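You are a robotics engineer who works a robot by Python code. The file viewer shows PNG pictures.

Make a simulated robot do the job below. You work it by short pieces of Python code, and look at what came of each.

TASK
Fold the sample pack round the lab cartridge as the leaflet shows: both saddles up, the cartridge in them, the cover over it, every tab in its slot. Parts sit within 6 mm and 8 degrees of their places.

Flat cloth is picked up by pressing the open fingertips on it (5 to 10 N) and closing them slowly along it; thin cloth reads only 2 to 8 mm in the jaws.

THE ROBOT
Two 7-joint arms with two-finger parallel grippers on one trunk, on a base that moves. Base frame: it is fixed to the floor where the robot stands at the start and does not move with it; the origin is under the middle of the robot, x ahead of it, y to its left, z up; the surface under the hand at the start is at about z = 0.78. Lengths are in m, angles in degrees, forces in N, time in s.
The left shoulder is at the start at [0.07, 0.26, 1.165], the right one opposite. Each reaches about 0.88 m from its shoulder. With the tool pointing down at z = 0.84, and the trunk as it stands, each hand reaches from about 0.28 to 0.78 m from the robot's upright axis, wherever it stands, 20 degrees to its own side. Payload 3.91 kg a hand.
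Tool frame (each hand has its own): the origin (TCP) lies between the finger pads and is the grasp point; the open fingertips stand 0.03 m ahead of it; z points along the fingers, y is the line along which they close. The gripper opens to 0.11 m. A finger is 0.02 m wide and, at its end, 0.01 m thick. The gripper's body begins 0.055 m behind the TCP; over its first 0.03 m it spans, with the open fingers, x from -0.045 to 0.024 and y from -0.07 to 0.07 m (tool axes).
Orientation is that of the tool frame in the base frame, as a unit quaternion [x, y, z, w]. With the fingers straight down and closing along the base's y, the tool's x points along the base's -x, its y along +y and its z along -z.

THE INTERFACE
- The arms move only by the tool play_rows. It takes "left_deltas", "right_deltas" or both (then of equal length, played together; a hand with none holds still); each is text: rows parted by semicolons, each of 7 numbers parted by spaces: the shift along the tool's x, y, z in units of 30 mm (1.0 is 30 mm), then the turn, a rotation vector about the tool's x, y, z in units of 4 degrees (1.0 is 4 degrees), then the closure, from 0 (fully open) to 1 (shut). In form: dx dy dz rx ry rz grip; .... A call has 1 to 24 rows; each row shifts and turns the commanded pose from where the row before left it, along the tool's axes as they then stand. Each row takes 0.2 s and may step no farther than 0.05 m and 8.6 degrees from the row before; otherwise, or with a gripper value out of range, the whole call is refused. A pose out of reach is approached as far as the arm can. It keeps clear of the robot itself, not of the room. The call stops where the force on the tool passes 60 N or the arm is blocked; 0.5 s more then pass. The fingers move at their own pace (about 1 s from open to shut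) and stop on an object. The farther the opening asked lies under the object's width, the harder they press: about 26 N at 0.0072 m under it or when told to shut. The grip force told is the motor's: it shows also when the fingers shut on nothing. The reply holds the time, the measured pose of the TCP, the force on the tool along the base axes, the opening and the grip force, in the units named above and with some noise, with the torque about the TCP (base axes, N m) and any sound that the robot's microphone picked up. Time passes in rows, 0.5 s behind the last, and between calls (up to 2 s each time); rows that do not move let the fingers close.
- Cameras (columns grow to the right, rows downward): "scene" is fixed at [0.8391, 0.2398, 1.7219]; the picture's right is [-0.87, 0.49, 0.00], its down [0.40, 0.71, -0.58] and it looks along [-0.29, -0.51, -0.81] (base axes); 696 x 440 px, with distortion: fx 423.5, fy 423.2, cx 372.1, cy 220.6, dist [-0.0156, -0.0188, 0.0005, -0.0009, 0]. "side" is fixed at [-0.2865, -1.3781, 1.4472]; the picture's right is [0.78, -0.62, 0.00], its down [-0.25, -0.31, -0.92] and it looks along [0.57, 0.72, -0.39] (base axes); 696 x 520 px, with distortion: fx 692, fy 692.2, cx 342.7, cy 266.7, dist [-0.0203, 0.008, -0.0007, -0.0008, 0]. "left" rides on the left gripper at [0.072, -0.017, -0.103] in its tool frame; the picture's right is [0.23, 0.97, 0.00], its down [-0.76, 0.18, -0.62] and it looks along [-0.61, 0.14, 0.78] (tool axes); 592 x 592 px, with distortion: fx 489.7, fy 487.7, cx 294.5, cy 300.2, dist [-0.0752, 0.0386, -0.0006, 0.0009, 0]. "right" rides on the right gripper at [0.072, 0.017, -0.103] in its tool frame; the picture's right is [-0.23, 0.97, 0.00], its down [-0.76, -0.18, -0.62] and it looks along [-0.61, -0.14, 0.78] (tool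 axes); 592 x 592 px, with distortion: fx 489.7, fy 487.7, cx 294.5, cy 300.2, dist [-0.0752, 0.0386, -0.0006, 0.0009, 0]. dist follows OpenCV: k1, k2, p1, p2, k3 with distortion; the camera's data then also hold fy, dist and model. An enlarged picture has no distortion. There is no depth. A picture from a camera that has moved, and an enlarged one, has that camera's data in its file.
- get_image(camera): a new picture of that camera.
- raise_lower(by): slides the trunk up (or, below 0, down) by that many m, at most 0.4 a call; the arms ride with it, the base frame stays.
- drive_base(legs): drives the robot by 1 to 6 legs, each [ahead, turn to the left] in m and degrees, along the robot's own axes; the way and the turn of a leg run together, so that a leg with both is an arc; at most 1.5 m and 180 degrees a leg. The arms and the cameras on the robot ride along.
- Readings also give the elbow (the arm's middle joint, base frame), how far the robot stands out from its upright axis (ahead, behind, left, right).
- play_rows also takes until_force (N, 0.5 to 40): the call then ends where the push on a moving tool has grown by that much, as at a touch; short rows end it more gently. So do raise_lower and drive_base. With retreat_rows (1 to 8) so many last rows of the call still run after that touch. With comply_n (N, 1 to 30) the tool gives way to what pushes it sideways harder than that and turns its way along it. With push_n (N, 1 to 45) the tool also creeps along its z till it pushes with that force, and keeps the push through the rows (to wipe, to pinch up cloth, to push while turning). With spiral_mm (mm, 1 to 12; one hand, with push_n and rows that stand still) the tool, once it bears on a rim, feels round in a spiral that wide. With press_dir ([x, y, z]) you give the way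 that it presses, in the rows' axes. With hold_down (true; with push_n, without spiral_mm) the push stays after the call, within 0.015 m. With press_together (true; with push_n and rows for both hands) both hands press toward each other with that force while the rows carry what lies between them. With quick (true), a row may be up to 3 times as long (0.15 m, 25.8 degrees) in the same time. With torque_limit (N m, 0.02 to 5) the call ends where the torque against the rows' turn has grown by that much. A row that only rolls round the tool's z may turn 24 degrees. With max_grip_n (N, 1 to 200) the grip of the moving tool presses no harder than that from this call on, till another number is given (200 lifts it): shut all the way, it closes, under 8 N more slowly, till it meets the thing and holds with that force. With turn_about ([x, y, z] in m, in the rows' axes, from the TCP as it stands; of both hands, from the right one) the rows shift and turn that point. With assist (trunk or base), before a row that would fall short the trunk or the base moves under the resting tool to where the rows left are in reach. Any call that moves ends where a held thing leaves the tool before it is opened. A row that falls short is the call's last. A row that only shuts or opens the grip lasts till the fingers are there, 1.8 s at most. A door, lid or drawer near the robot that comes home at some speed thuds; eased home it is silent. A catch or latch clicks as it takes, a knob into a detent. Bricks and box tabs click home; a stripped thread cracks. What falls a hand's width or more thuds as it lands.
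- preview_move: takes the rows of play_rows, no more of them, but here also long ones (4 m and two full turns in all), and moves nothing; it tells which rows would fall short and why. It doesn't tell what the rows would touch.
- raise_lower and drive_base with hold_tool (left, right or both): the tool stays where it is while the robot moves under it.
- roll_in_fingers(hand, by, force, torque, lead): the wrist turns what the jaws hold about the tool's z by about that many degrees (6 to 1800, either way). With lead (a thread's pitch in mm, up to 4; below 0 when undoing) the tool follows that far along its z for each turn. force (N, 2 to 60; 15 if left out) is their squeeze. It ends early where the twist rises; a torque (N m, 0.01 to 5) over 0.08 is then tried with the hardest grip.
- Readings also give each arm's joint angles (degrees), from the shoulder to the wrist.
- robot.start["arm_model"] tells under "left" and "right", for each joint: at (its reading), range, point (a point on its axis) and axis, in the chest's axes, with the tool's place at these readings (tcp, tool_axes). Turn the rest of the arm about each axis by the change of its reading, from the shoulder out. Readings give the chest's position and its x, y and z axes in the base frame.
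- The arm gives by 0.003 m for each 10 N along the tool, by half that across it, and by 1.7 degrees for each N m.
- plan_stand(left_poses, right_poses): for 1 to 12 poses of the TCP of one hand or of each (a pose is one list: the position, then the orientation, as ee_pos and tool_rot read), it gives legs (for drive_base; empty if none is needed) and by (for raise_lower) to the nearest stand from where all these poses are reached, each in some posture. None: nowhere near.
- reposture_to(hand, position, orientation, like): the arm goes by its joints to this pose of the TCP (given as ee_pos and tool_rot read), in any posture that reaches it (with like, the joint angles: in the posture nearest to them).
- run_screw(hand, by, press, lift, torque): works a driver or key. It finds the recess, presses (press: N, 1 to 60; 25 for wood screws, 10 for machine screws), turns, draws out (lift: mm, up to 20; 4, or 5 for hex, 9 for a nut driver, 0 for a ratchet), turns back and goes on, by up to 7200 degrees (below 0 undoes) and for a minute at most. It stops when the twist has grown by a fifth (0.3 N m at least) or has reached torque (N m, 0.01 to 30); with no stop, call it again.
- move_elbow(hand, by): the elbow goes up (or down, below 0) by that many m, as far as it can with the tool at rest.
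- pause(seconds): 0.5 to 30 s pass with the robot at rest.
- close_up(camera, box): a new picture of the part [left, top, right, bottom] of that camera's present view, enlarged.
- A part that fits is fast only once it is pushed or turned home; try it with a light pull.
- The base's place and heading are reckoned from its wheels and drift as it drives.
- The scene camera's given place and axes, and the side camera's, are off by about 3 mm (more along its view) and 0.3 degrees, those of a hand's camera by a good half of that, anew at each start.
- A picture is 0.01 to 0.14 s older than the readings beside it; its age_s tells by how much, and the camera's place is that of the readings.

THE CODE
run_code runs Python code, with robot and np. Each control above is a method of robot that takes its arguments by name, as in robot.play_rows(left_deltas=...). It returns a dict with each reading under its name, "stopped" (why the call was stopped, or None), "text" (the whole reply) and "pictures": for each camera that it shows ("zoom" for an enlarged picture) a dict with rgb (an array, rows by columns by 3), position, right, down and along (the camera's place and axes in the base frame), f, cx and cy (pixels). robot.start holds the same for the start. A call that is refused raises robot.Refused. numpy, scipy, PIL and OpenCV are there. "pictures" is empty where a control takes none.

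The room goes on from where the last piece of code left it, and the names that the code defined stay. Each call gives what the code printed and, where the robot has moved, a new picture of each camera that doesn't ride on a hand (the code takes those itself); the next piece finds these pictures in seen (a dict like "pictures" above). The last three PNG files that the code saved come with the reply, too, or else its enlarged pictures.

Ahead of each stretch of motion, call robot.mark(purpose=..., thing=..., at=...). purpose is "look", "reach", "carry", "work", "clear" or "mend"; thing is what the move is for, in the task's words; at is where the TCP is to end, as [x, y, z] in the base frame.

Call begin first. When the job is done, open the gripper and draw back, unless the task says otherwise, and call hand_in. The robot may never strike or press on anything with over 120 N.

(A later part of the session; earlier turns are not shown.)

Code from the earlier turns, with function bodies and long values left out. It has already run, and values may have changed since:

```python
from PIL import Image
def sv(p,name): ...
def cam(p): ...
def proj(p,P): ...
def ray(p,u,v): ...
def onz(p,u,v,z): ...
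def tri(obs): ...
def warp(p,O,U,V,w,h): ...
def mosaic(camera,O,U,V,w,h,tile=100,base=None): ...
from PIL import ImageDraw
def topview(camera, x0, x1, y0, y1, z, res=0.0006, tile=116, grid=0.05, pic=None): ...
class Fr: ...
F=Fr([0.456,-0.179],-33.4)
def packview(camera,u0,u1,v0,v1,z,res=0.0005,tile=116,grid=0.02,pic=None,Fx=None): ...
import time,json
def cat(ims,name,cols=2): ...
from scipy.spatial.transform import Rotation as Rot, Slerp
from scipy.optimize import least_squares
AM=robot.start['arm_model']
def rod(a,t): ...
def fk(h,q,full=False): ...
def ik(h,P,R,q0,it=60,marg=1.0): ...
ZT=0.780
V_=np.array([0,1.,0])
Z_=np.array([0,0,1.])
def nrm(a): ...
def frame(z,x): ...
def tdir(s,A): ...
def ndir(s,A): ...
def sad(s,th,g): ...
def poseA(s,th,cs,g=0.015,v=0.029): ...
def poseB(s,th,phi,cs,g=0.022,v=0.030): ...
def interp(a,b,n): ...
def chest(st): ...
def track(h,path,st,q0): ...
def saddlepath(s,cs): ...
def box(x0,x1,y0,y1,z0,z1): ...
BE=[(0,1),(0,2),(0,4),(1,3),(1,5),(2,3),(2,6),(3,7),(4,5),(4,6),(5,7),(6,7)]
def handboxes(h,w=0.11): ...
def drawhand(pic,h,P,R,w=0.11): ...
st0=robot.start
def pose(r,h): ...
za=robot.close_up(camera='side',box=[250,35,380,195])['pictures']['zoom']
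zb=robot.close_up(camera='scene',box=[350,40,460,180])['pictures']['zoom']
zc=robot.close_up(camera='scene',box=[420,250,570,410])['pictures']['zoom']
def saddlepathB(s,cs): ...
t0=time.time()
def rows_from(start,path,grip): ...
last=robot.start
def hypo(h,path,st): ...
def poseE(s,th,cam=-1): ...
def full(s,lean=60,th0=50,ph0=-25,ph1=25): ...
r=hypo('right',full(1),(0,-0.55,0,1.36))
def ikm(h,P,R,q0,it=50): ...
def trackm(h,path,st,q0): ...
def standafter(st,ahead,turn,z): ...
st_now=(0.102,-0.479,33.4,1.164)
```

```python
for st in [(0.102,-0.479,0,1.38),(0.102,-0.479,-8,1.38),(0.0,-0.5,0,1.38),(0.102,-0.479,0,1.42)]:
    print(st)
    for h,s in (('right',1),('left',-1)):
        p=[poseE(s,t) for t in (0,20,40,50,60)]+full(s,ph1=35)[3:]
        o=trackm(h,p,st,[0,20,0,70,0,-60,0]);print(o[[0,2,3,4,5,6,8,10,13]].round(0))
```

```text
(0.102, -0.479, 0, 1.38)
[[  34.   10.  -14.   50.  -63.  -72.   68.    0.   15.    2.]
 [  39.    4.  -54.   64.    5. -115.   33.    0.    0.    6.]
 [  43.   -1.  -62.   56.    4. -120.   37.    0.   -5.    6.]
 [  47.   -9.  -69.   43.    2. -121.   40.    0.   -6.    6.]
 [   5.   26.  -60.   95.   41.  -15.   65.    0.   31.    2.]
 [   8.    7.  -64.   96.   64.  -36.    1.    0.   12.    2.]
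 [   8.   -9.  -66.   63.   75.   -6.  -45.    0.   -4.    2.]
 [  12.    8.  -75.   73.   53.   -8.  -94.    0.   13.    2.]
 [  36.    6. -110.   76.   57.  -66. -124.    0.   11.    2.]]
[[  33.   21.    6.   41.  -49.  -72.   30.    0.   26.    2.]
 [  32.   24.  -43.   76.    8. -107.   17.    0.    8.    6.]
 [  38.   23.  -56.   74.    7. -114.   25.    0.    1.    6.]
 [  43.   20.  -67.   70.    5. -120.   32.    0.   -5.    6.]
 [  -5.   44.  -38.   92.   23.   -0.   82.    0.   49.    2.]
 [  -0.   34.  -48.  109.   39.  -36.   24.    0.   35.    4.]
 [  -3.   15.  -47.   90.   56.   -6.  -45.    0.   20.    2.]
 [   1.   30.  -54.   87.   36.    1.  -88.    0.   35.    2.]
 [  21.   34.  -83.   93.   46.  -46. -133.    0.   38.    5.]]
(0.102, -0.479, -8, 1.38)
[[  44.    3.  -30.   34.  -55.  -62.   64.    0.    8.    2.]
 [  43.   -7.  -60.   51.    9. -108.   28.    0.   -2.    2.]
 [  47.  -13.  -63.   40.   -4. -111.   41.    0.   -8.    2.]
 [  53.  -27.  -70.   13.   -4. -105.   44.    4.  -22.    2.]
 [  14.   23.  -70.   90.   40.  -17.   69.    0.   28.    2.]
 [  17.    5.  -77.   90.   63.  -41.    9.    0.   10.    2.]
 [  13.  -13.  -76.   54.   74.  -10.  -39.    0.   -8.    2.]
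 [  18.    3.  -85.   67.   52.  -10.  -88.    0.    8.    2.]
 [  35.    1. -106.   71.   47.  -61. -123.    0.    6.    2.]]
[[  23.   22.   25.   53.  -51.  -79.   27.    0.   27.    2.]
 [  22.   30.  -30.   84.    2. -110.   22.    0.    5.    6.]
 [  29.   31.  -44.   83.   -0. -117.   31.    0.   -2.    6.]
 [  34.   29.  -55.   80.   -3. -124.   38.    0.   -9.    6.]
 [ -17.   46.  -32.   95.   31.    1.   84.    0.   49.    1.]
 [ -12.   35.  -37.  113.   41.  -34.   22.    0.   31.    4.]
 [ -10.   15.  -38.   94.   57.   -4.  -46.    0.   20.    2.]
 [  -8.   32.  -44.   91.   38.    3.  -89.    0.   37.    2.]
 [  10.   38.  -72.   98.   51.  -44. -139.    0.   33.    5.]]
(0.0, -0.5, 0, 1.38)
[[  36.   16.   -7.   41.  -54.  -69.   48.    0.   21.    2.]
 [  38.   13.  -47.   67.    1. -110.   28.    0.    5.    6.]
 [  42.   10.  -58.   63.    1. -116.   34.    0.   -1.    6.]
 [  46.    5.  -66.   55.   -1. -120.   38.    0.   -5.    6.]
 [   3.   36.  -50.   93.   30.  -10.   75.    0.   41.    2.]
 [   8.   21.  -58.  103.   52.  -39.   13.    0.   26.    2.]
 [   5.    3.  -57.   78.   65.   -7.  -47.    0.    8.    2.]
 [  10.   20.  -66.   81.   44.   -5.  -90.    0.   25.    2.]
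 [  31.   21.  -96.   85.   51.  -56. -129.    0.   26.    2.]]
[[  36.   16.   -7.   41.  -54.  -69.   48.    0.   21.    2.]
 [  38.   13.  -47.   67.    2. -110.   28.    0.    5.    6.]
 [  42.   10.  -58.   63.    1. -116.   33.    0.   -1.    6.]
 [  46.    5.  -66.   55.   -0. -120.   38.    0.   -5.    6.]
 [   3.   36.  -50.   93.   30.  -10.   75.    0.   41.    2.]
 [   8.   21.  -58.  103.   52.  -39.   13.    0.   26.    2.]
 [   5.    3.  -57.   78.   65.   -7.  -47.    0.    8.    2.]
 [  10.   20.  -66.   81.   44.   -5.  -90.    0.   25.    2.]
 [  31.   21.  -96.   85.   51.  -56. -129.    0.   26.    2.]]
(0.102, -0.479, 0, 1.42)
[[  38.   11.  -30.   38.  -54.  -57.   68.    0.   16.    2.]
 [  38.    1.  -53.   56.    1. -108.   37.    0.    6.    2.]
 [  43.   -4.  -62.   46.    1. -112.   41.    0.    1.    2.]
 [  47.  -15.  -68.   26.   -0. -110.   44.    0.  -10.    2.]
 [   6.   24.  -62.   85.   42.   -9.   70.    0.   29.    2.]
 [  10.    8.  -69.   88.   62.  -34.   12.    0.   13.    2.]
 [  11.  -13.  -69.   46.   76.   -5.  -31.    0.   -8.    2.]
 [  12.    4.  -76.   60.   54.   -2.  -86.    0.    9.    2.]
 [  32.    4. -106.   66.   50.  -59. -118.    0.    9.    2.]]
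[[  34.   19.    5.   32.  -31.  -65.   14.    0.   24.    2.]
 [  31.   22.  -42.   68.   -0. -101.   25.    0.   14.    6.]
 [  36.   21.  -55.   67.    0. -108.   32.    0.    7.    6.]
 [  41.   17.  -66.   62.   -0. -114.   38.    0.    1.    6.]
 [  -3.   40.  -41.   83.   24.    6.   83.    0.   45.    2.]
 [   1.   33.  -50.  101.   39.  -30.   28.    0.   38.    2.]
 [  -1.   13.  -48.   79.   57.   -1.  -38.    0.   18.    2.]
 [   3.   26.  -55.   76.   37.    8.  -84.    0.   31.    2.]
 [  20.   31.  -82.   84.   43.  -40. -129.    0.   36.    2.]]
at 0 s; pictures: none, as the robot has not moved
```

```python
from scipy.ndimage import map_coordinates, gaussian_filter
# pack frame: u right, v back (0 on the saddles' centre line), z world. lengths in mm here
VF,VB=-80.3,63.7
def poly(pts,close=True):
    pts=[np.array(p,float) for p in pts]
    return [(pts[i],pts[(i+1)%len(pts)]) for i in range(len(pts)-(0 if close else 1))]
def rect_cw(u0,u1,v0,v1): return poly([(u0,v0),(u0,v1),(u1,v1),(u1,v0)])
# board is on the left of each directed edge
def mir(E): return [(b*[-1,1],a*[-1,1]) for a,b in E]
E_base=poly([(-168,-61.5),(-168,VF),(168,VF),(168,-61.5)],False)
E_slots=[]
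for s in (1,-1):
    for k in (1,-1): E_slots+=rect_cw(s*122-2.3,s*122+2.3,k*36-16,k*36+16)
    E_slots+=rect_cw(s*85-16,s*85+16,-64.3-2.3,-64.3+2.3)
E_right=poly([(168,-61.5),(351.6,-61.5),(351.6,-51),(354.6,-49.2),(354.6,-22.8),(351.6,-21),(351.6,21),(354.6,22.8),(354.6,49.2),(351.6,51),(351.6,61.5),(168,61.5)],False)+poly([(258.7,-40.9),(258.7,40.9),(283.5,40.9),(298.5,35.9),(313,35.9),(333.6,15),(333.6,-15),(313,-35.9),(298.5,-35.9),(283.5,-40.9)])
E_left=mir(E_right)
CE=VB+326
E_cover=poly([(168,VB),(168,CE),(100,CE)],False)+poly([(70,CE),(-70,CE)],False)+poly([(-100,CE),(-168,CE),(-168,VB)],False)
E_all=E_base+E_slots+E_right+E_left+E_cover
def samples(E,step=4):
    P=[];N=[]
    for a,b in E:
        l=np.linalg.norm(b-a)
        if l<8: 
            if l>4: P.append((a+b)/2);N.append([(b-a)[1]/l,-(b-a)[0]/l])
            continue
        for t in np.arange(3,l-2.5,step): P.append(a+(b-a)*t/l);N.append([(b-a)[1]/l,-(b-a)[0]/l])
    return np.array(P)/1000,np.array(N)
def tanness(pic):
    if '_t' not in pic:
        im=pic['rgb'].astype(float); pic['_t']=gaussian_filter(im[...,0]-im[...,2],0.6); pic['_l']=gaussian_filter(im[...,0],0.6)
    return pic['_l'],pic['_t']
def findedges(pic,Pw,Nw,rng=0.004):
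    L_,T_=tanness(pic);H,W=L_.shape
    ts=np.linspace(-rng,rng,81)
    Q=(Pw[:,None]+ts[None,:,None]*Nw[:,None]).reshape(-1,3)
    q=proj(pic,Q); dep=((Q-pic['position'])@pic['along']).reshape(len(Pw),-1).min(1)
    ok=((q[:,0]>1)&(q[:,0]<W-2)&(q[:,1]>1)&(q[:,1]<H-2)).reshape(len(Pw),-1).all(1)&(dep>0.02)
    t=map_coordinates(T_,[q[:,1],q[:,0]],order=1).reshape(len(Pw),-1)
    l=map_coordinates(L_,[q[:,1],q[:,0]],order=1).reshape(len(Pw),-1)
    out=[]
    for i in np.where(ok)[0]:
        t0=t[i,:6].mean();l0=l[i,:6].mean()
        if t0<12 or l0<70: continue
        sig=np.minimum((t[i]-t[i].min())/max(t0-t[i].min(),1),1)
        if t0-t[i].min()<22: continue
        j=np.argmax(sig<0.5)
        if l[i].min()<0.55*l0:
            s2=(l[i]-l[i].min())/(l0-l[i].min());j2=np.argmax(s2<0.5)
            if j2<j+8: j=j2;sig=s2
        if j<4 or j>76: continue
        tt=ts[j-1]+(ts[j]-ts[j-1])*(sig[j-1]-0.5)/(sig[j-1]-sig[j]+1e-9)
        out.append((i,tt))
    return out
def fitF(pics,F0,z0,E=E_all,freez=True,rngs=(0.008,0.004,0.002),show=True):
    P2,N2=samples(E);x=np.array([F0.o[0],F0.o[1],F0.ang,z0])
    for rng in rngs:
        Fx=Fr(x[:2],x[2]);Pw=Fx.w(np.c_[P2,np.full(len(P2),x[3])]);Nw=np.c_[N2,0*N2[:,0]]@Fx.R.T
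        Cs=[];Ds=[];I=[]
        for pic in pics:
            for i,tt in findedges(pic,Pw,Nw,rng):
                Cs.append(pic['position']);Ds.append(Pw[i]+tt*Nw[i]-pic['position']);I.append(i)
        Cs=np.array(Cs);Ds=np.array(Ds);I=np.array(I)
        def res(y):
            z=y[3] if freez else z0
            X=Cs+Ds*((z-Cs[:,2])/Ds[:,2])[:,None]
            l=Fr(y[:2],y[2]).l(X)[:,:2]
            return np.r_[((l-P2[I])*N2[I]).sum(1)*1000,(y[3]-z0)*10]
        r=least_squares(res,x,loss='cauchy',f_scale=rng*100,x_scale=[1e-3,1e-3,0.3,1e-3]);x=r.x
    rr=res(x)[:-1]
    Fx=Fr(x[:2],x[2])
    if show: print('fit',np.round(x,4),'n',len(I),'mad %.2f'%np.median(np.abs(rr)),'shift in F0',np.round(F0.l(Fx.o)[:2]*1000,1),'dang %.2f'%(x[2]-F0.ang))
    return Fx,x[3],(P2[I],N2[I],rr,Cs,Ds)
def tiles(camera,n=2,region=None):
    base=robot.get_image(camera=camera)['pictures'][camera];H,W=base['rgb'].shape[:2]
    x0,y0,x1,y1=region or (0,0,W,H)
    nx,ny=n if isinstance(n,tuple) else (n,n)
    return [robot.close_up(camera=camera,box=[int(x0+(x1-x0)*i/nx),int(y0+(y1-y0)*j/ny),int(x0+(x1-x0)*(i+1)/nx),int(y0+(y1-y0)*(j+1)/ny)])['pictures']['zoom'] for i in range(nx) for j in range(ny)]
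Fold=F
Fs=Fr(Fold.w([-0.0005,0.078,0])[:2],-33.5)
Fh=Fr(Fold.w([-0.001,0.085,0])[:2],-33.4)
T_scene=tiles('scene',(2,3),(215,145,435,415));T_side=tiles('side',(2,2),(260,228,470,385))
T_r=tiles('right',2,(0,0,592,400));T_l=tiles('left',1,(0,0,260,210))
Fs1,zs,ds=fitF(T_scene,Fs,0.783)
Fd1,zd,dd=fitF(T_side,Fh,0.783)
Fr1,zr,dr=fitF(T_r,Fh,0.783)
Fl1,zl,dl=fitF(T_l,Fh,0.783)
Fb1,zb_,db=fitF(T_l+T_r,Fh,0.783)
for a,b in E_all:
    m=[]
    for d in (ds,dr,dl):
        P,N,rr=d[:3];l=np.linalg.norm(b-a);t=(b-a)/l
        k=(np.abs((P*1000-a)@[t[1],-t[0]])<0.01)&((P*1000-a)@t>0)&((P*1000-a)@t<l)
        m.append(np.round(np.median(rr[k]),2) if k.sum() else None)
    if np.linalg.norm(b-a)>14: print(a,b,*m)
```

```text
fit [  0.5211  -0.2216 -33.5058   0.7816] n 765 mad 0.10 shift in F0 [ 0.2 -0.2] dang -0.01
fit [  0.5262  -0.2262 -33.6663   0.7828] n 529 mad 0.14 shift in F0 [ 1.7 -0.5] dang -0.27
fit [  0.529   -0.2238 -33.3973   0.7825] n 313 mad 0.09 shift in F0 [-1.8  0.6] dang 0.00
fit [  0.5255  -0.2255 -33.5229   0.7834] n 154 mad 0.08 shift in F0 [ 1.6 -1.3] dang -0.12
fit [  0.5285  -0.2238 -33.3218   0.7825] n 413 mad 0.13 shift in F0 [-1.6  0.2] dang 0.08
[-168.   -61.5] [-168.   -80.3] -0.15 None None
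[-168.   -80.3] [168.  -80.3] -0.18 0.03 None
[168.  -80.3] [168.  -61.5] 0.16 None None
[119.7  20. ] [119.7  52. ] -0.0 -0.21 None
[124.3  52. ] [124.3  20. ] -0.15 -0.17 None
[119.7 -52. ] [119.7 -20. ] 0.01 None None
[124.3 -20. ] [124.3 -52. ] -0.22 None None
[ 69. -62.] [101. -62.] -0.41 None None
[101.  -66.6] [ 69.  -66.6] 0.14 None None
[-124.3   20. ] [-124.3   52. ] 0.15 -0.02 None
[-119.7   52. ] [-119.7   20. ] -0.34 -0.25 None
[-124.3  -52. ] [-124.3  -20. ] 0.14 0.03 None
[-119.7  -20. ] [-119.7  -52. ] -0.4 -0.26 None
[-101.  -62.] [-69. -62.] -0.43 -0.17 None
[-69.  -66.6] [-101.   -66.6] 0.17 -0.16 None
[168.  -61.5] [351.6 -61.5] 0.11 None None
[354.6 -49.2] [354.6 -22.8] None None None
[351.6 -21. ] [351.6  21. ] 0.65 None None
[354.6  22.8] [354.6  49.2] 0.62 None None
[351.6  61.5] [168.   61.5] -0.12 -0.12 None
[258.7 -40.9] [258.7  40.9] 0.45 None None
[258.7  40.9] [283.5  40.9] 0.09 None None
[283.5  40.9] [298.5  35.9] -0.23 None None
[298.5  35.9] [313.   35.9] -0.08 None None
[313.   35.9] [333.6  15. ] -0.42 None None
[333.6  15. ] [333.6 -15. ] -0.5 None None
[333.6 -15. ] [313.  -35.9] None None None
[313.  -35.9] [298.5 -35.9] -0.5 None None
[298.5 -35.9] [283.5 -40.9] -0.58 None None
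[283.5 -40.9] [258.7 -40.9] -0.07 None None
[-351.6  -61.5] [-168.   -61.5] 0.02 None -0.07
[-354.6  -22.8] [-354.6  -49.2] 0.24 None 0.01
[-351.6   21. ] [-351.6  -21. ] 0.25 None 0.07
[-354.6   49.2] [-354.6   22.8] 0.25 None 0.09
[-168.    61.5] [-351.6   61.5] -0.01 -0.81 -0.03
[-258.7   40.9] [-258.7  -40.9] -0.07 None -0.11
[-283.5   40.9] [-258.7   40.9] -0.02 None 0.1
[-298.5   35.9] [-283.5   40.9] -0.23 None -0.05
[-313.    35.9] [-298.5   35.9] -0.19 None -0.15
[-333.6   15. ] [-313.    35.9] -0.26 None -0.13
[-333.6  -15. ] [-333.6   15. ] -0.09 None 0.29
[-313.   -35.9] [-333.6  -15. ] -0.27 None -0.09
[-298.5  -35.9] [-313.   -35.9] -0.18 None -0.2
[-283.5  -40.9] [-298.5  -35.9] -0.25 None -0.2
[-258.7  -40.9] [-283.5  -40.9] -0.05 None -0.02
[168.   63.7] [168.  389.7] -0.08 -0.04 None
[168.  389.7] [100.  389.7] -0.06 0.39 None
[ 70.  389.7] [-70.  389.7] -0.01 0.28 None
[-100.   389.7] [-168.   389.7] -0.01 None None
[-168.   389.7] [-168.    63.7] 0.02 -0.07 None
at 0 s; pictures: 123_zoom.png, 124_zoom.png, 126_zoom.png
```

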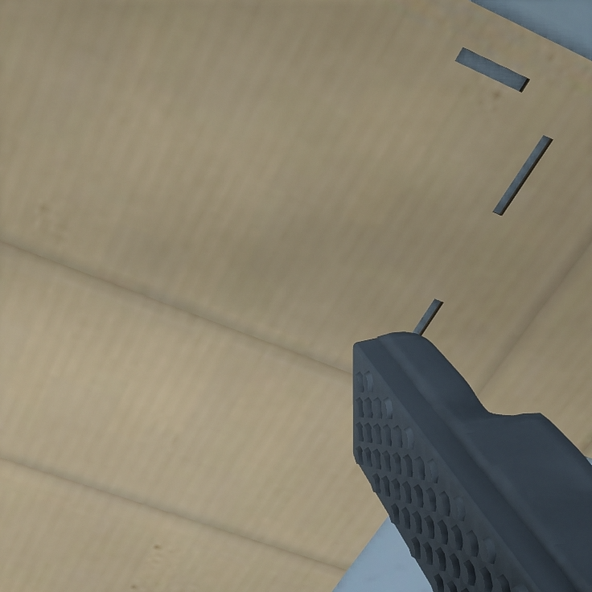

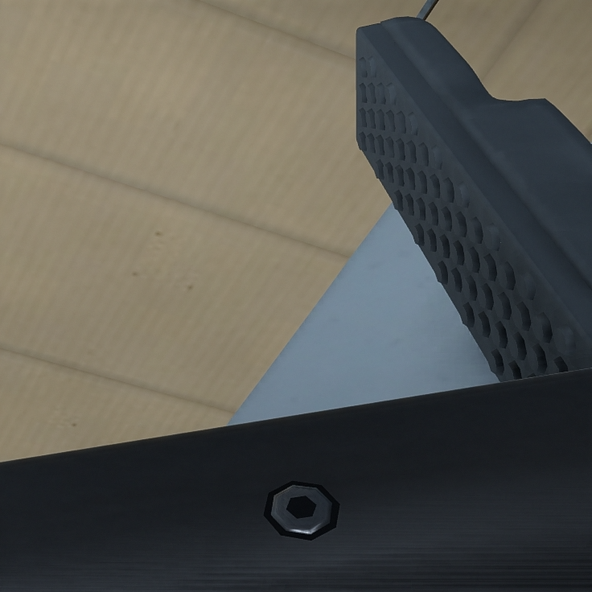

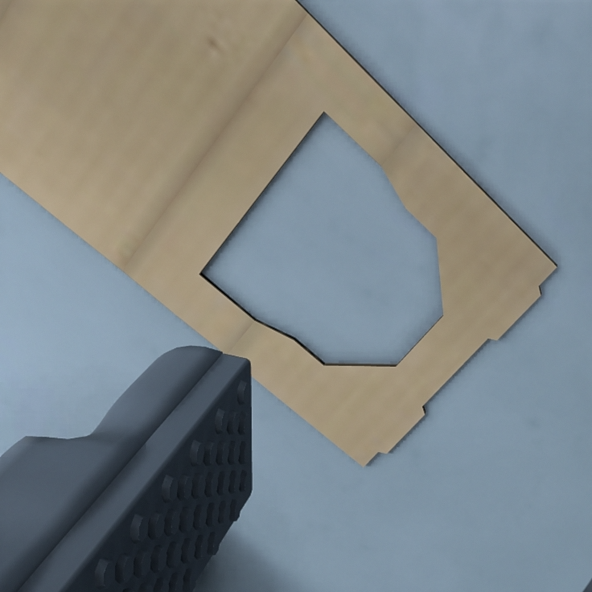

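```python
F0=Fr([0.5275,-0.2245],-33.42);F=F0
def brief(r,hs=('left','right')):
    print('t',r['t'],'stopped',r['stopped'])
    for h in hs:
        P,R=pose(r,h);tip=F.l(P+0.03*R[:,2])-[0,0,ZT]
        print(' ',h,'tip',np.round(tip*1000,1),'z',np.round(F.R.T@R[:,2],3),'x',np.round(F.R.T@R[:,0],3),'f',np.round(F.R.T@np.array(r[h+'_ft_force']),1),'tq',np.round(F.R.T@np.array(r[h+'_ft_torque']),2),'w',r[h+'_width'],'gf',r[h+'_gripper_force'],'q',np.round(r[h+'_joint angles']))
    ex=[l for l in r['text'].split('\n') if not l.startswith(('left_','right_','t:','trunk travel','robot x','stands out','chest '))]
    if ex: print('  ',ex)
robot.mark(purpose='reach',thing='sample pack',at=list(F.w([-0.055,0,0.81])))
r=robot.drive_base(legs=[[0,-31]]);print(r['text'])
r=robot.raise_lower(by=0.22);print(r['text']);last=r
```

```text
t: 2.6
left_ee_pos: [0.5865, -0.198, 1.1031]
left_tool_rot: [0.266, 0.964, 0.0, 0.0]
left_ft_force: [0.4, 0.7, 1.0]
left_ft_torque: [0.04, -0.03, 0.01]
left_width: 0.1098
left_gripper_force: 0.1
left_joint angles: [122.0, 5.4, -116.6, 65.5, -83.7, 38.3, 144.6]
left_elbow: [0.4799, 0.0235, 1.3559]
right_ee_pos: [0.2593, -0.5153, 1.0999]
right_tool_rot: [0.266, 0.964, -0.001, 0.0]
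right_ft_force: [0.2, -0.6, -0.6]
right_ft_torque: [0.03, 0.0, 0.03]
right_width: 0.1098
right_gripper_force: 0.2
right_joint angles: [131.8, 39.2, -115.3, 107.2, -83.7, 30.8, 152.5]
right_elbow: [0.0202, -0.5686, 1.3624]
trunk travel left (down, up): [-0.675, 0.265]
robot x, y, heading: [-0.0008, -0.0012, -30.6]
stands out: [0.658, 0.284, 0.35, 0.555]
chest position: [0.0001, -0.0007, 1.1641]
chest axes: [[0.8579, -0.5138, -0.0003], [0.5138, 0.8579, -0.0002], [0.0003, 0.0001, 1.0]]
t: 6.0
left_ee_pos: [0.5864, -0.1992, 1.3222]
left_tool_rot: [0.266, 0.964, 0.0, -0.001]
left_ft_force: [0.2, 0.0, -0.2]
left_ft_torque: [0.03, -0.02, -0.01]
left_width: 0.1098
left_gripper_force: 0.0
left_joint angles: [122.0, 5.3, -116.6, 65.3, -83.8, 38.3, 144.4]
left_elbow: [0.4786, 0.0263, 1.575]
right_ee_pos: [0.2589, -0.5149, 1.3189]
right_tool_rot: [0.266, 0.964, -0.001, 0.0]
right_ft_force: [1.2, 0.4, -0.1]
right_ft_torque: [-0.03, -0.02, 0.0]
right_width: 0.1098
right_gripper_force: 0.0
right_joint angles: [131.7, 39.2, -115.1, 107.3, -83.8, 30.8, 152.6]
right_elbow: [0.021, -0.5693, 1.5824]
trunk travel left (down, up): [-0.895, 0.045]
robot x, y, heading: [-0.0008, -0.0012, -30.6]
stands out: [0.659, 0.284, 0.349, 0.555]
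chest position: [0.0014, -0.0017, 1.3843]
chest axes: [[0.8579, -0.5139, -0.0005], [0.5139, 0.8579, 0.0002], [0.0004, -0.0005, 1.0]]
at 6 s; pictures: scene, side
```

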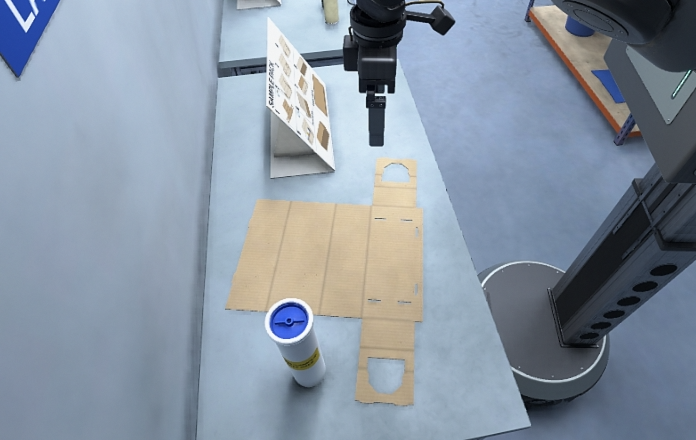

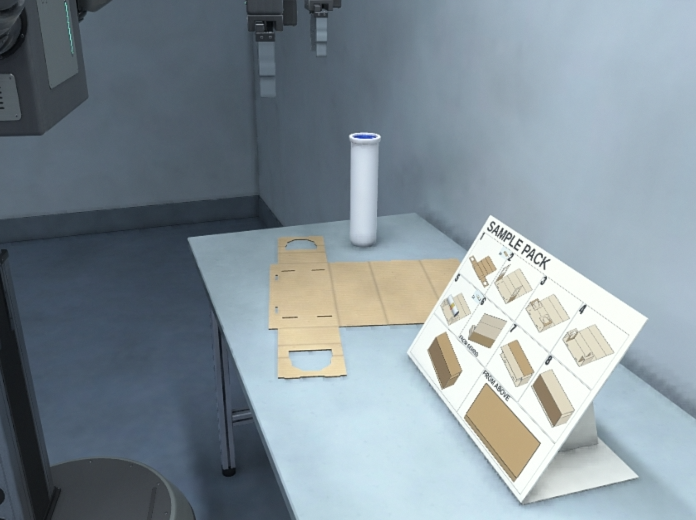

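```python
def W(p,Fx=None):
    Fx=Fx or F;return Fx.w(p[0]),Fx.R@p[1]
def Lc(p,Fx=None):
    Fx=Fx or F;return Fx.l(p[0]),Fx.R.T@p[1]
def tipP(tip,z,x):
    R=frame(z,x);return np.array(tip,float)/1000+ZT*Z_-0.03*R[:,2],R
def poseB(s,th,phi,g=0.033,v=-0.050):
    p,A=sad(s,th,g);t=tdir(s,A);f=np.radians(phi)
    R=frame(np.cos(f)*V_+np.sin(f)*t,-t)
    return p+v*V_-0.02*R[:,2],R
def poseE(s,th,up=0.0):
    p,A=sad(s,(th,0,0),0.0591);R=frame(-ndir(s,A),-V_);tip=p+(up-0.0015)*ndir(s,A)
    return tip-0.03*R[:,2],R
def phiof(A): return (-25 if A<180 else -30)*np.sin(np.radians(A))
def holdP(u,h,pitch=30,v=0):
    a=np.radians(pitch);return tipP([u,v,3+h+10*np.sin(a)],[0,np.sin(a),-np.cos(a)],-V_)
def stand_now(r=None):
    r=r or last;c=F.l(r['chest position']);x=F.R.T@np.array(r['chest axes'])[0]
    return (c[0],c[1],np.degrees(np.arctan2(x[1],x[0]))-90,c[2])
def prev(h,path,grip=0):
    r=robot.preview_move(**{h+'_deltas':rows_from(pose(last,h),[W(p) for p in path],grip)});print(h,r['text'])
st=stand_now();print(st)
def foldpath(s,th0=35):
    p=[poseE(s,0,0.06),poseE(s,0),poseE(s,25),poseE(s,48),poseB(s,(th0,0,0),-25,v=-0.09)]
    for th in [(th0,0,0),(90,0,0)]+[(90,78*k/6,102*k/6) for k in range(1,7)]+[(90,90,90)]:
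        p.append(poseB(s,th,phiof(sum(th)) if th[0]==90 else -25))
    return p
print(trackm('right',foldpath(1),st,[0,20,0,70,0,-60,0]).round(0))
print(trackm('left',[holdP(-55,40),holdP(-55,0)]+foldpath(-1),st,[0,20,0,70,0,-60,0]).round(0))
prev('right',foldpath(1));prev('left',[holdP(-55,40),holdP(-55,0)]+foldpath(-1))
```

```text
(np.float64(0.10379993344532781), np.float64(-0.5618243709708093), np.float64(2.4975115143563045), np.float64(1.3843))
[[  24.    1.  -10.   73.   37.  -99.  -25.    0.    6.    2.]
 [  32.   11.  -10.   51.  -62.  -73.   66.    0.   16.    2.]
 [  30.    8.  -38.   71.   11. -105.   20.    0.   10.    6.]
 [  42.    3.  -62.   60.    9. -119.   34.    0.   -4.    6.]
 [  -4.   33.  -54.   95.   33.   -3.   85.    0.   38.    2.]
 [   2.   33.  -55.   91.   31.   -4.   89.    0.   38.    2.]
 [   6.    7.  -61.   99.   65.  -36.   -2.    0.   12.    2.]
 [   7.   -5.  -61.   83.   75.  -22.  -32.    0.   -0.    2.]
 [   8.  -10.  -64.   63.   76.   -6.  -45.    0.   -5.    2.]
 [   8.   -7.  -66.   56.   68.    5.  -65.    0.   -2.    2.]
 [  11.    5.  -73.   68.   57.   -5.  -93.    0.   10.    2.]
 [  17.   10.  -81.   76.   53.  -28. -118.    0.   15.    2.]
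 [  27.    6.  -99.   71.   66.  -53. -138.    0.   11.    2.]
 [  27.    5. -101.   68.   65.  -54. -134.    0.   10.    2.]]
[[  37.   23.  -67.   84.  -34.  -60.   96.    0.   28.    2.]
 [  37.   21.  -72.   77.  -24.  -55.   91.    0.   26.    2.]
 [  70.   33. -110.   49.  -56.    7.  108.    0.   28.    5.]
 [  64.   23. -117.   29.  -48.   17.  106.    0.   27.    4.]
 [  73.   21. -117.   53.  -68.  -15.  126.    0.   16.    5.]
 [  75.    2. -134.   46.  -84.  -13.  143.    0.   -0.    5.]
 [  -6.   46.  -35.   83.   13.   17.   98.    0.   51.    2.]
 [  -0.   43.  -36.   78.   10.   16.   99.    0.   48.    2.]
 [   4.   34.  -51.  109.   38.  -37.   25.    0.   35.    4.]
 [   1.   18.  -49.  101.   55.  -28.  -22.    0.   23.    2.]
 [   0.   13.  -51.   88.   57.   -7.  -45.    0.   18.    2.]
 [   1.   16.  -53.   79.   51.    7.  -65.    0.   21.    2.]
 [   5.   26.  -58.   81.   38.    3.  -88.    0.   31.    2.]
 [  10.   32.  -64.   88.   32.  -17. -111.    0.   37.    2.]
 [  20.   30.  -83.   88.   48.  -38. -135.    0.   35.    2.]
 [  20.   30.  -83.   85.   47.  -37. -134.    0.   35.    2.]]
right right hand would fall short: row 4, 5, 6, 7, 8, 9, 10, 11, 12, 13 (row 4: joint 3, 5 at its end (1 is at the shoulder); short by 0.016 m and 6.0 degrees; another posture of the arm reaches the last pose; with assist the robot looks for a place from which the rows are in reach)
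left every row is in reach
at 6 s; pictures: scene, side
```

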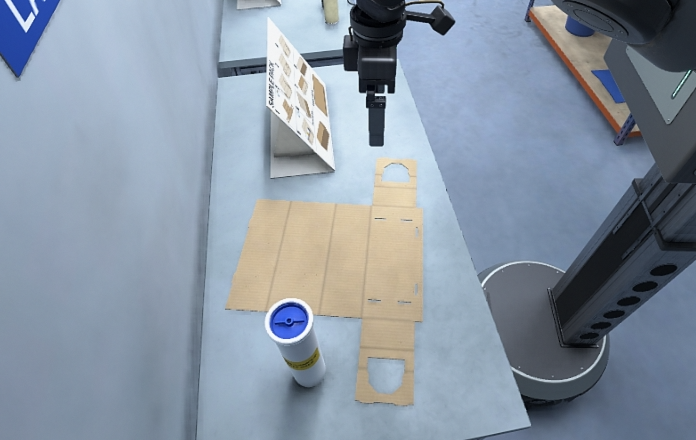

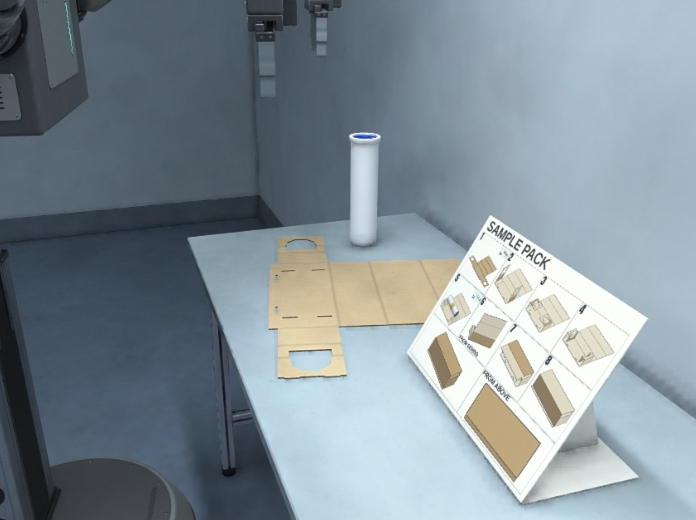

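```python
def resample(start,wps,n=None,vmax=0.04,wmax=7.0,ease=True,smooth=True):
    # poses along waypoints, corners rounded, eased in and out
    pts=[start]+list(wps);dense=[start];seg=[0]
    for a,b in zip(pts[:-1],pts[1:]):
        c=max(np.linalg.norm(b[0]-a[0])/vmax,np.degrees(Rot.from_matrix(a[1].T@b[1]).magnitude())/wmax,1e-3)
        m=max(int(np.ceil(c*8)),1);dense+=interp(a,b,m);seg+=[c/m]*m
    s=np.cumsum(seg);Ps=np.array([d[0] for d in dense]);Q=Rot.from_matrix([d[1] for d in dense]).as_quat()
    for i in range(1,len(Q)):
        if Q[i]@Q[i-1]<0: Q[i]*=-1
    tot=s[-1]
    if n is None: n=int(np.ceil(tot))+(2 if ease and tot>1.5 else 0);n=max(n,1)
    w=np.ones(n)
    if ease and n>=4: w[0]=0.4;w[1]=0.8;w[-1]=0.3;w[-2]=0.7
    t=np.cumsum(w)/w.sum()*tot;out=[]
    for k,tt in enumerate(t):
        r_=min(0.8,tt,tot-tt) if smooth else 0
        ts=tt+np.linspace(-r_,r_,7)
        P=np.array([np.interp(ts,s,Ps[:,i]).mean() for i in range(3)]);q=np.array([np.interp(ts,s,Q[:,i]).mean() for i in range(4)])
        out.append((P,Rot.from_quat(q).as_matrix()))
    return out
GR={'left':0.0,'right':0.0};CMD={}
def gw(w): return float(np.clip(1-w/0.11,0,1))
def cur(h): return Lc(pose(last,h))
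def play(paths,grips=None,usecmd=False,quiet=False,**kw):
    # paths: {hand:[poses in pack frame]}
    global last
    n=max(len(p) for p in paths.values());args={}
    for h,p in paths.items():
        p=list(p)+[p[-1]]*(n-len(p));g=(grips or {}).get(h,GR[h])
        if np.ndim(g): g=list(g)+[g[-1]]*(n-len(g))
        s0=CMD[h] if usecmd else pose(last,h)
        args[h+'_deltas']=rows_from(s0,[W(x) for x in p],g)
    r=robot.play_rows(**args,**kw);last=r
    for h,p in paths.items():
        g=(grips or {}).get(h,GR[h]);GR[h]=g[-1] if np.ndim(g) else g;CMD[h]=W(p[-1])
    if not quiet:
        brief(r)
        for h,p in paths.items():
            c=cur(h);print('   err',h,np.round((c[0]-p[-1][0])*1000,1),np.round(np.degrees(Rot.from_matrix(c[1]@p[-1][1].T).as_rotvec()),2))
    return r
def ikq(h,p,q0):
    c,Rc=chest(stand_now());return ik(h,Rc.T@(p[0]-c),Rc.T@p[1],q0,it=15)
def repost(h,p,like=None):
    global last
    P,R=W(p);kw={} if like is None else {'like':[float(x) for x in like]}
    r=robot.reposture_to(hand=h,position=[float(x) for x in P],orientation=[float(x) for x in Rot.from_matrix(R).as_quat()],**kw);last=r;CMD[h]=(P,R);brief(r);return r
def mark(purpose,thing,p): robot.mark(purpose=purpose,thing=thing,at=[float(x) for x in W(p)[0]])
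pl=holdP(-55,35)
mark('reach','sample pack base',holdP(-55,0))
path=resample(cur('left'),[pl]);print(len(path))
play({'left':path})
pr=poseE(1,0,0.05);q,e,a=ikq('right',pr,[35,12,-45,66,-25,-75,55]);print(q,e,a)
mark('reach','right saddle flap',poseE(1,0))
repost('right',pr,q)
```

```text
14
t 9.2 stopped None
  left tip [-57.7  -0.3  43.3] z [-0.001  0.502 -0.865] x [-0.003 -0.865 -0.502] f [-0.1  0.2  0.1] tq [-0.    0.02  0.  ] w 0.1098 gf 0.1 q [  68.   17. -119.   83.  -35.  -43.  144.]
  right tip [389.8 -63.9 509.1] z [ 0.002  0.001 -1.   ] x [ 0.045 -0.999 -0.001] f [ 0.1  0.6 -0.5] tq [ 0.04 -0.   -0.03] w 0.1098 gf 0.0 q [ 132.   39. -115.  107.  -84.   31.  152.]
   ["left joints allow a turn about the tool's z of: [340.0, -180.0]"]
   err left [-2.7 -0.3  0.2] [ 0.13  0.13 -0.15]
[ 26.6969   0.8409  12.394   67.1352 -54.2721 -95.9089  45.1514] 1.0495642357921754e-05 0.0013421800080979757
t 14.1 stopped None
  left tip [-57.4  -0.   43.7] z [-0.001  0.502 -0.865] x [-0.003 -0.865 -0.502] f [0.6 0.2 0.6] tq [-0.01  0.02  0.01] w 0.1098 gf 0.1 q [  67.   17. -119.   83.  -34.  -43.  144.]
  right tip [342.6  -0.3  50. ] z [ 0.002  0.001 -1.   ] x [ 0.003 -1.    -0.001] f [-0.2  0.3  0.2] tq [0.   0.01 0.01] w 0.1098 gf 0.1 q [ 27.   1.  12.  67. -54. -95.  46.]
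at 14 s; pictures: scene, side
```

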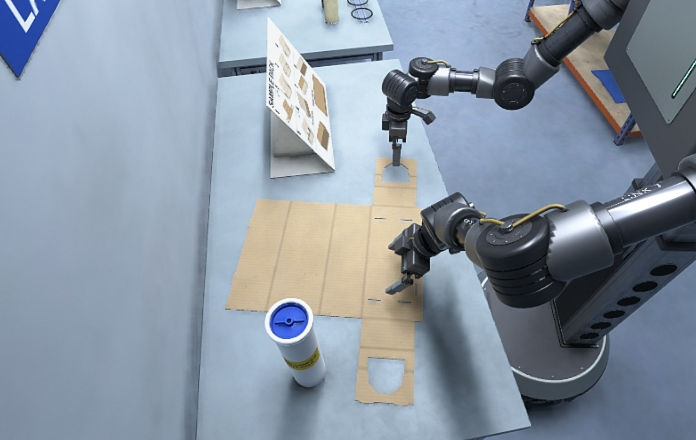

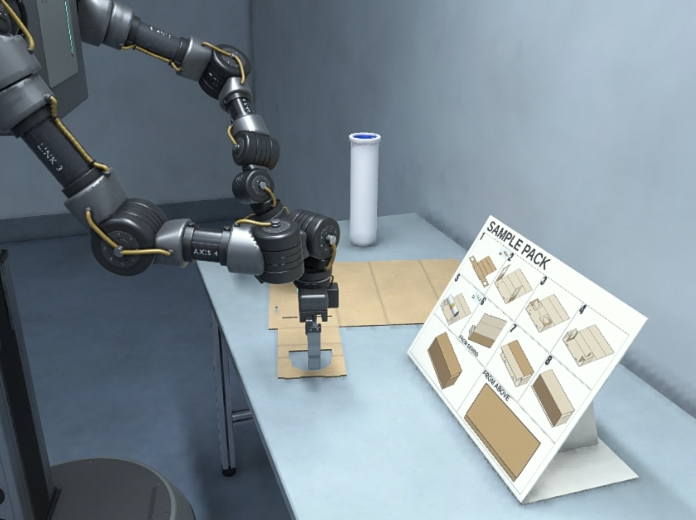

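```python
pr_=robot.get_image(camera='right')['pictures']['right'];pl_=robot.get_image(camera='left')['pictures']['left']
Fr2,zr2,dr=fitF([pr_],F,0.783);Fl2,zl2,dl=fitF([pl_],F,0.783)
for nm,Fx,pt in (('r',Fr2,[0.3426,0,0]),('l',Fl2,[-0.055,0,0])): print(nm,(F.l(Fx.w(pt))-pt)*1000)
def overlay(pic,E=E_all,z=0.783,Fx=None,segs=None,hand=None):
    Fx=Fx or F
    I=Image.fromarray(pic['rgb']);d=ImageDraw.Draw(I)
    L3=[(np.r_[a/1000,z],np.r_[b/1000,z]) for a,b in E]+(segs or [])
    for a,b in L3:
        P=Fx.w(np.linspace(a,b,8))
        c=(P-pic['position'])@cam(pic)[1].T
        k=(c[:,2]>0.02)&(np.hypot(c[:,0],c[:,1])<1.1*c[:,2])
        if k.sum()>1: d.line([tuple(x) for x in proj(pic,P[k])],fill=(255,0,0))
    if hand:
        P,R=pose(last,hand);w=last[hand+'_width']
        for k in (1,-1):
            q=proj(pic,P+np.array([[0.01,k*w/2,0],[0.01,k*w/2,0.03],[-0.01,k*w/2,0.03],[-0.01,k*w/2,0]])@R.T);d.line([tuple(x) for x in q],fill=(0,255,0))
    return I
cat([overlay(pl_,hand='left'),overlay(pr_,hand='right')],'a.png')
prev('right',foldpath(1)[1:])
```

```text
fit [  0.5281  -0.226  -33.2672   0.782 ] n 98 mad 0.05 shift in F0 [0.9 1.3] dang 0.15
fit [  0.5244  -0.2254 -33.4784   0.7822] n 110 mad 0.08 shift in F0 [ 2.4 -2.1] dang -0.06
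r [0.8998 2.2183 0.    ]
l [ 2.4435 -2.0203  0.    ]
right right hand would fall short: row 3, 4, 8, 9 (row 3: joint 6 at its end (1 is at the shoulder); short by 0.021 m and 7.0 degrees; another posture of the arm reaches the last pose; with assist the robot looks for a place from which the rows are in reach)
at 14 s; pictures: scene, side, a.png
```

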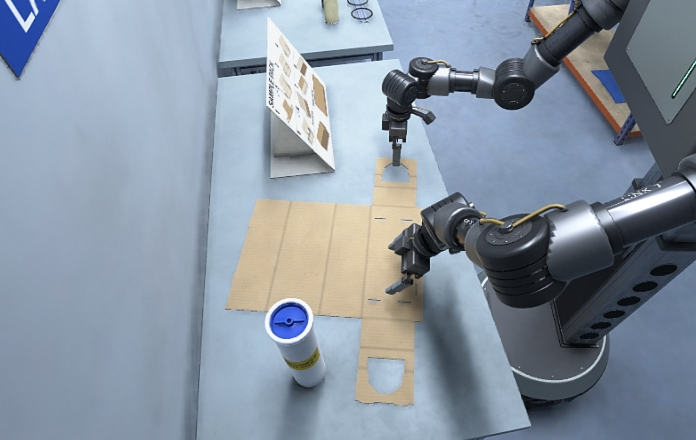

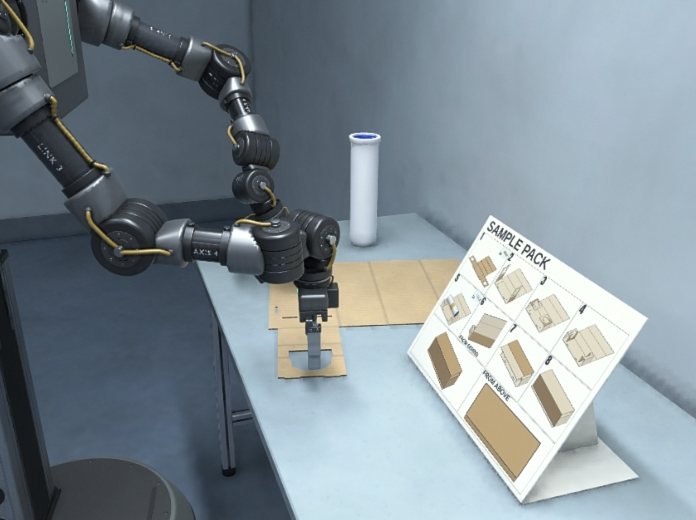

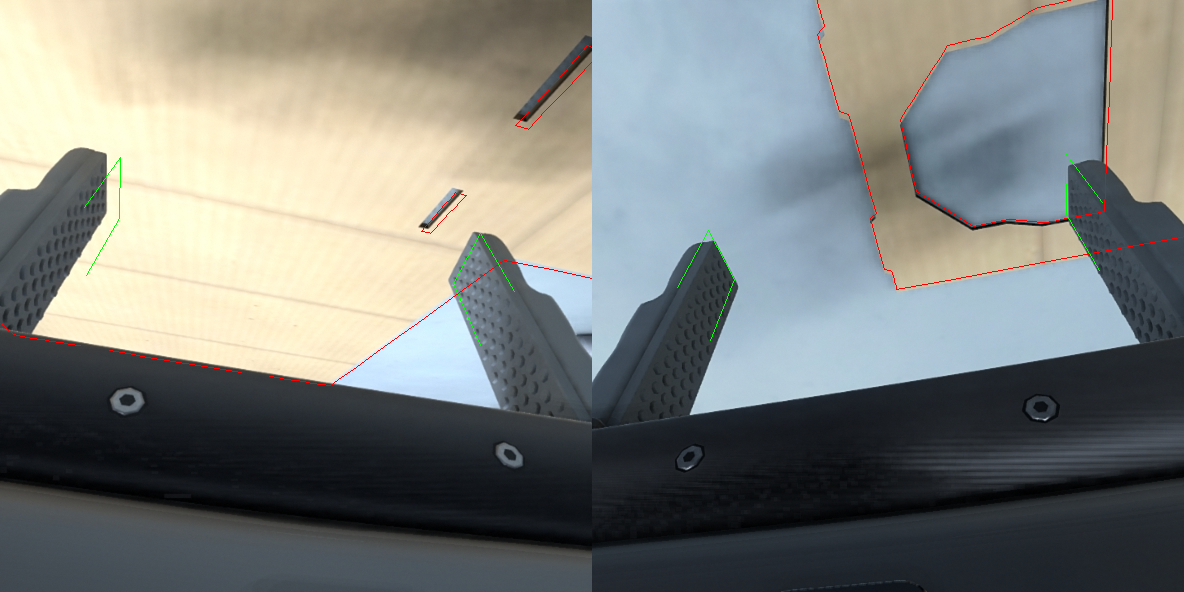

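```python
ZZ={}
for h,bs in (('left',[[60,135,160,235],[420,215,520,315]]),('right',[[70,220,170,320],[440,140,540,240]])):
    ZZ[h]=[robot.close_up(camera=h,box=b)['pictures']['zoom'] for b in bs]
cat(ZZ['left']+ZZ['right'],'a.png')
for lean in (36,40,44):
    prev('right',[poseE(1,0),poseE(1,lean/2),poseE(1,lean)])
def fp2(s,th0=30,lean=38,t1=90,ph0=-25,ph1=30,g=0.033):
    p=[poseE(s,0),poseE(s,lean/2),poseE(s,lean),poseB(s,(th0,0,0),ph0,v=-0.09)]
    for th in [(th0,0,0),(t1,0,0)]+[(t1+(90-t1)*(k/6)**2,78*k/6,102*k/6) for k in range(1,7)]+[(90,90,90)]:
        A=sum(th);p.append(poseB(s,th,(ph0 if A<180 else -ph1)*np.sin(np.radians(max(A,90))),g))
    return p
for t1 in (90,75,60):
    print(t1);prev('right',fp2(1,t1=t1))
```

```text
right every row is in reach
right every row is in reach
right right hand would fall short: row 3 (row 3: joint 6 at its end (1 is at the shoulder); short by 0.009 m and 3.0 degrees; the last pose is in reach with the trunk moved by -0.1 m; with assist the robot looks for a place from which the rows are in reach)
90
right right hand would fall short: row 8, 9 (row 8: the arm would meet the robot's body; short by 0.015 m and 16.0 degrees; another posture of the arm reaches the last pose; with assist the robot looks for a place from which the rows are in reach)
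75
right every row is in reach
60
right every row is in reach
at 14 s; pictures: scene, side, a.png
```

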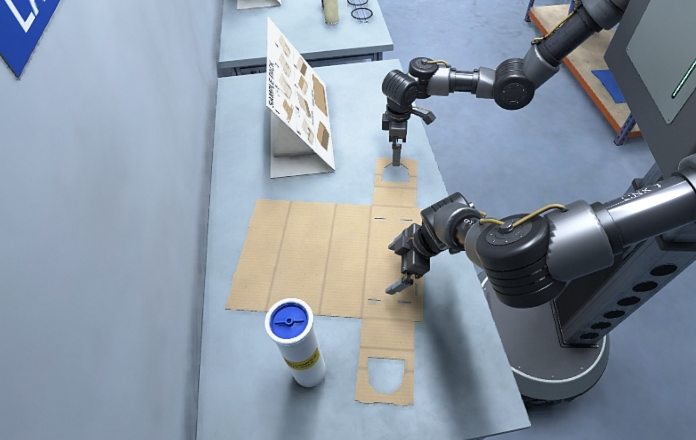

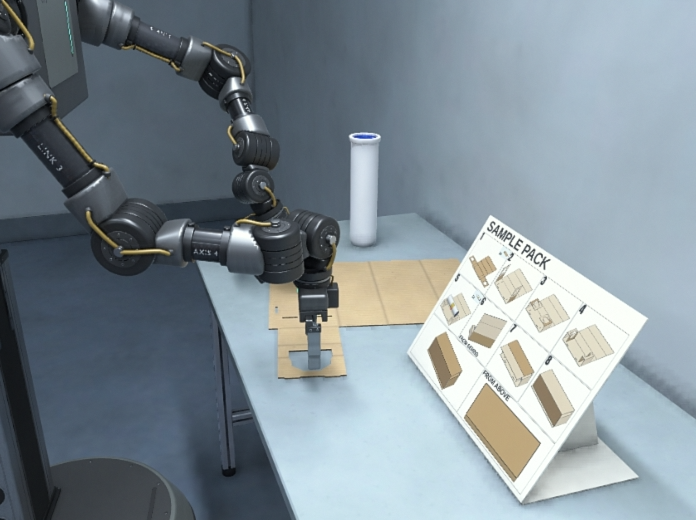

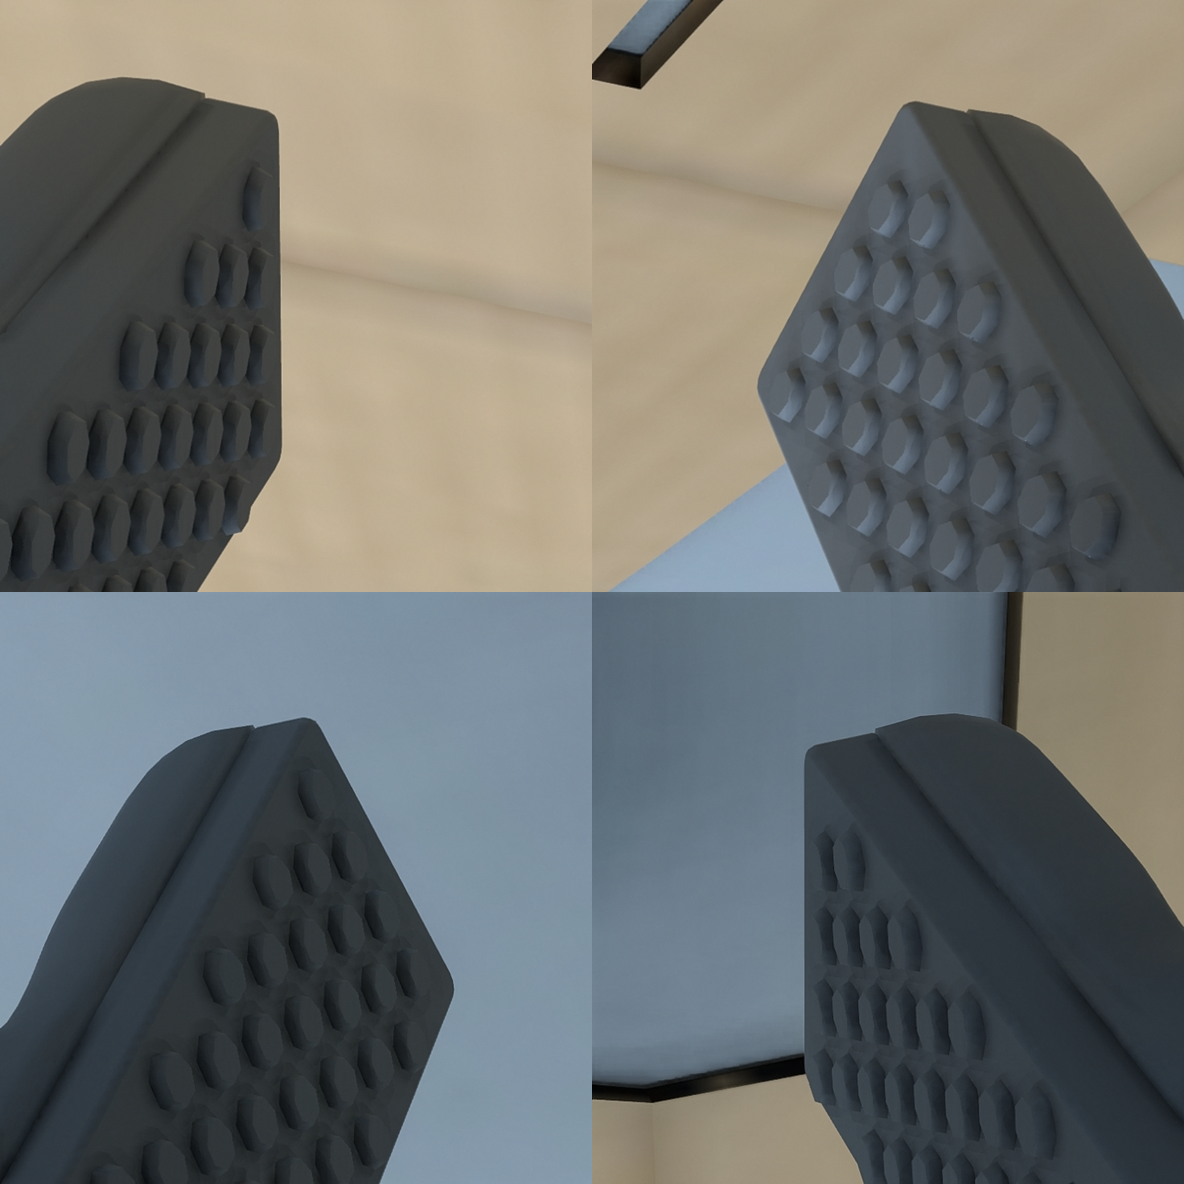

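```python
obs={'left':[(0,279,112,1,-1),(0,282,459,-1,-1),(1,316,98,1,1),(1,163,386,-1,1)],'right':[(0,312,122,1,-1),(0,456,395,-1,-1),(1,212,156,1,1),(1,213,484,-1,1)]}
def resc(x):
    o=[]
    for n,h in enumerate(('left','right')):
        P,R=pose(last,h)
        for i,u,v,sx,sy in obs[h]:
            X=P+R@(np.array([sx*x[6],sy*(54.9+x[7]),30])/1000-x[3*n:3*n+3]/1000)
            o+=list(proj(ZZ[h][i],X)[0]-[u,v])
    return np.array(o)
r_=least_squares(resc,[0,0,0,0,0,0,10,0]);print(r_.x,r_.fun.round(1))
COFF={'left':r_.x[:3]/1000,'right':r_.x[3:6]/1000}
def fixpic(p,h):
    p=dict(p);p['position']=p['position']+pose(last,h)[1]@COFF[h];return p
def hp(h,box=None):
    p=robot.get_image(camera=h)['pictures'][h] if box is None else robot.close_up(camera=h,box=box)['pictures']['zoom']
    return fixpic(p,h)
Fr2,zr2,dr=fitF([hp('right')],F,0.783);Fl2,zl2,dl=fitF([hp('left')],F,0.783)
for nm,Fx,pt in (('r',Fr2,[0.3426,0,0]),('l',Fl2,[0.12,0,0])): print(nm,(F.l(Fx.w(pt))-pt)*1000)
for h,T in (('left',T_l),('right',T_r)):
    TT=[dict(p,position=p['position']+pose(robot.start,h)[1]@COFF[h]) for p in T];fitF(TT,F,0.783)
Image.fromarray(pr_['rgb']).save('a.png')
```

```text
[  77.0876  -14.2072 -142.2887   87.2922   18.3262 -146.2331   20.2033   60.7987] [-0.4  0.8 -0.1  1.6 -0.2 -0.5  0.9 -2.2 -0.1  0.2  0.  -1.3  0.4 -0.6 -0.4  1.7]
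fit [  0.5314  -0.2306 -36.8279   0.7969] n 32 mad 0.42 shift in F0 [2.9 6.6] dang -3.41
fit [ -0.6056   1.7026 -56.4142   0.826 ] n 68 mad 0.07 shift in F0 [ -984.3 -2007.2] dang -22.99
r [  2.316  -13.7185   0.    ]
l [ -993.8827 -2054.0349     0.    ]
fit [  0.5058  -0.2525 -33.4573   0.7953] n 26 mad 0.17 shift in F0 [35.3 -2.7] dang -0.04
fit [  0.4205  -0.0743 -70.2734   0.7922] n 10 mad 0.03 shift in F0 [ -66.4 -172.1] dang -36.85
at 14 s; pictures: a.png
```

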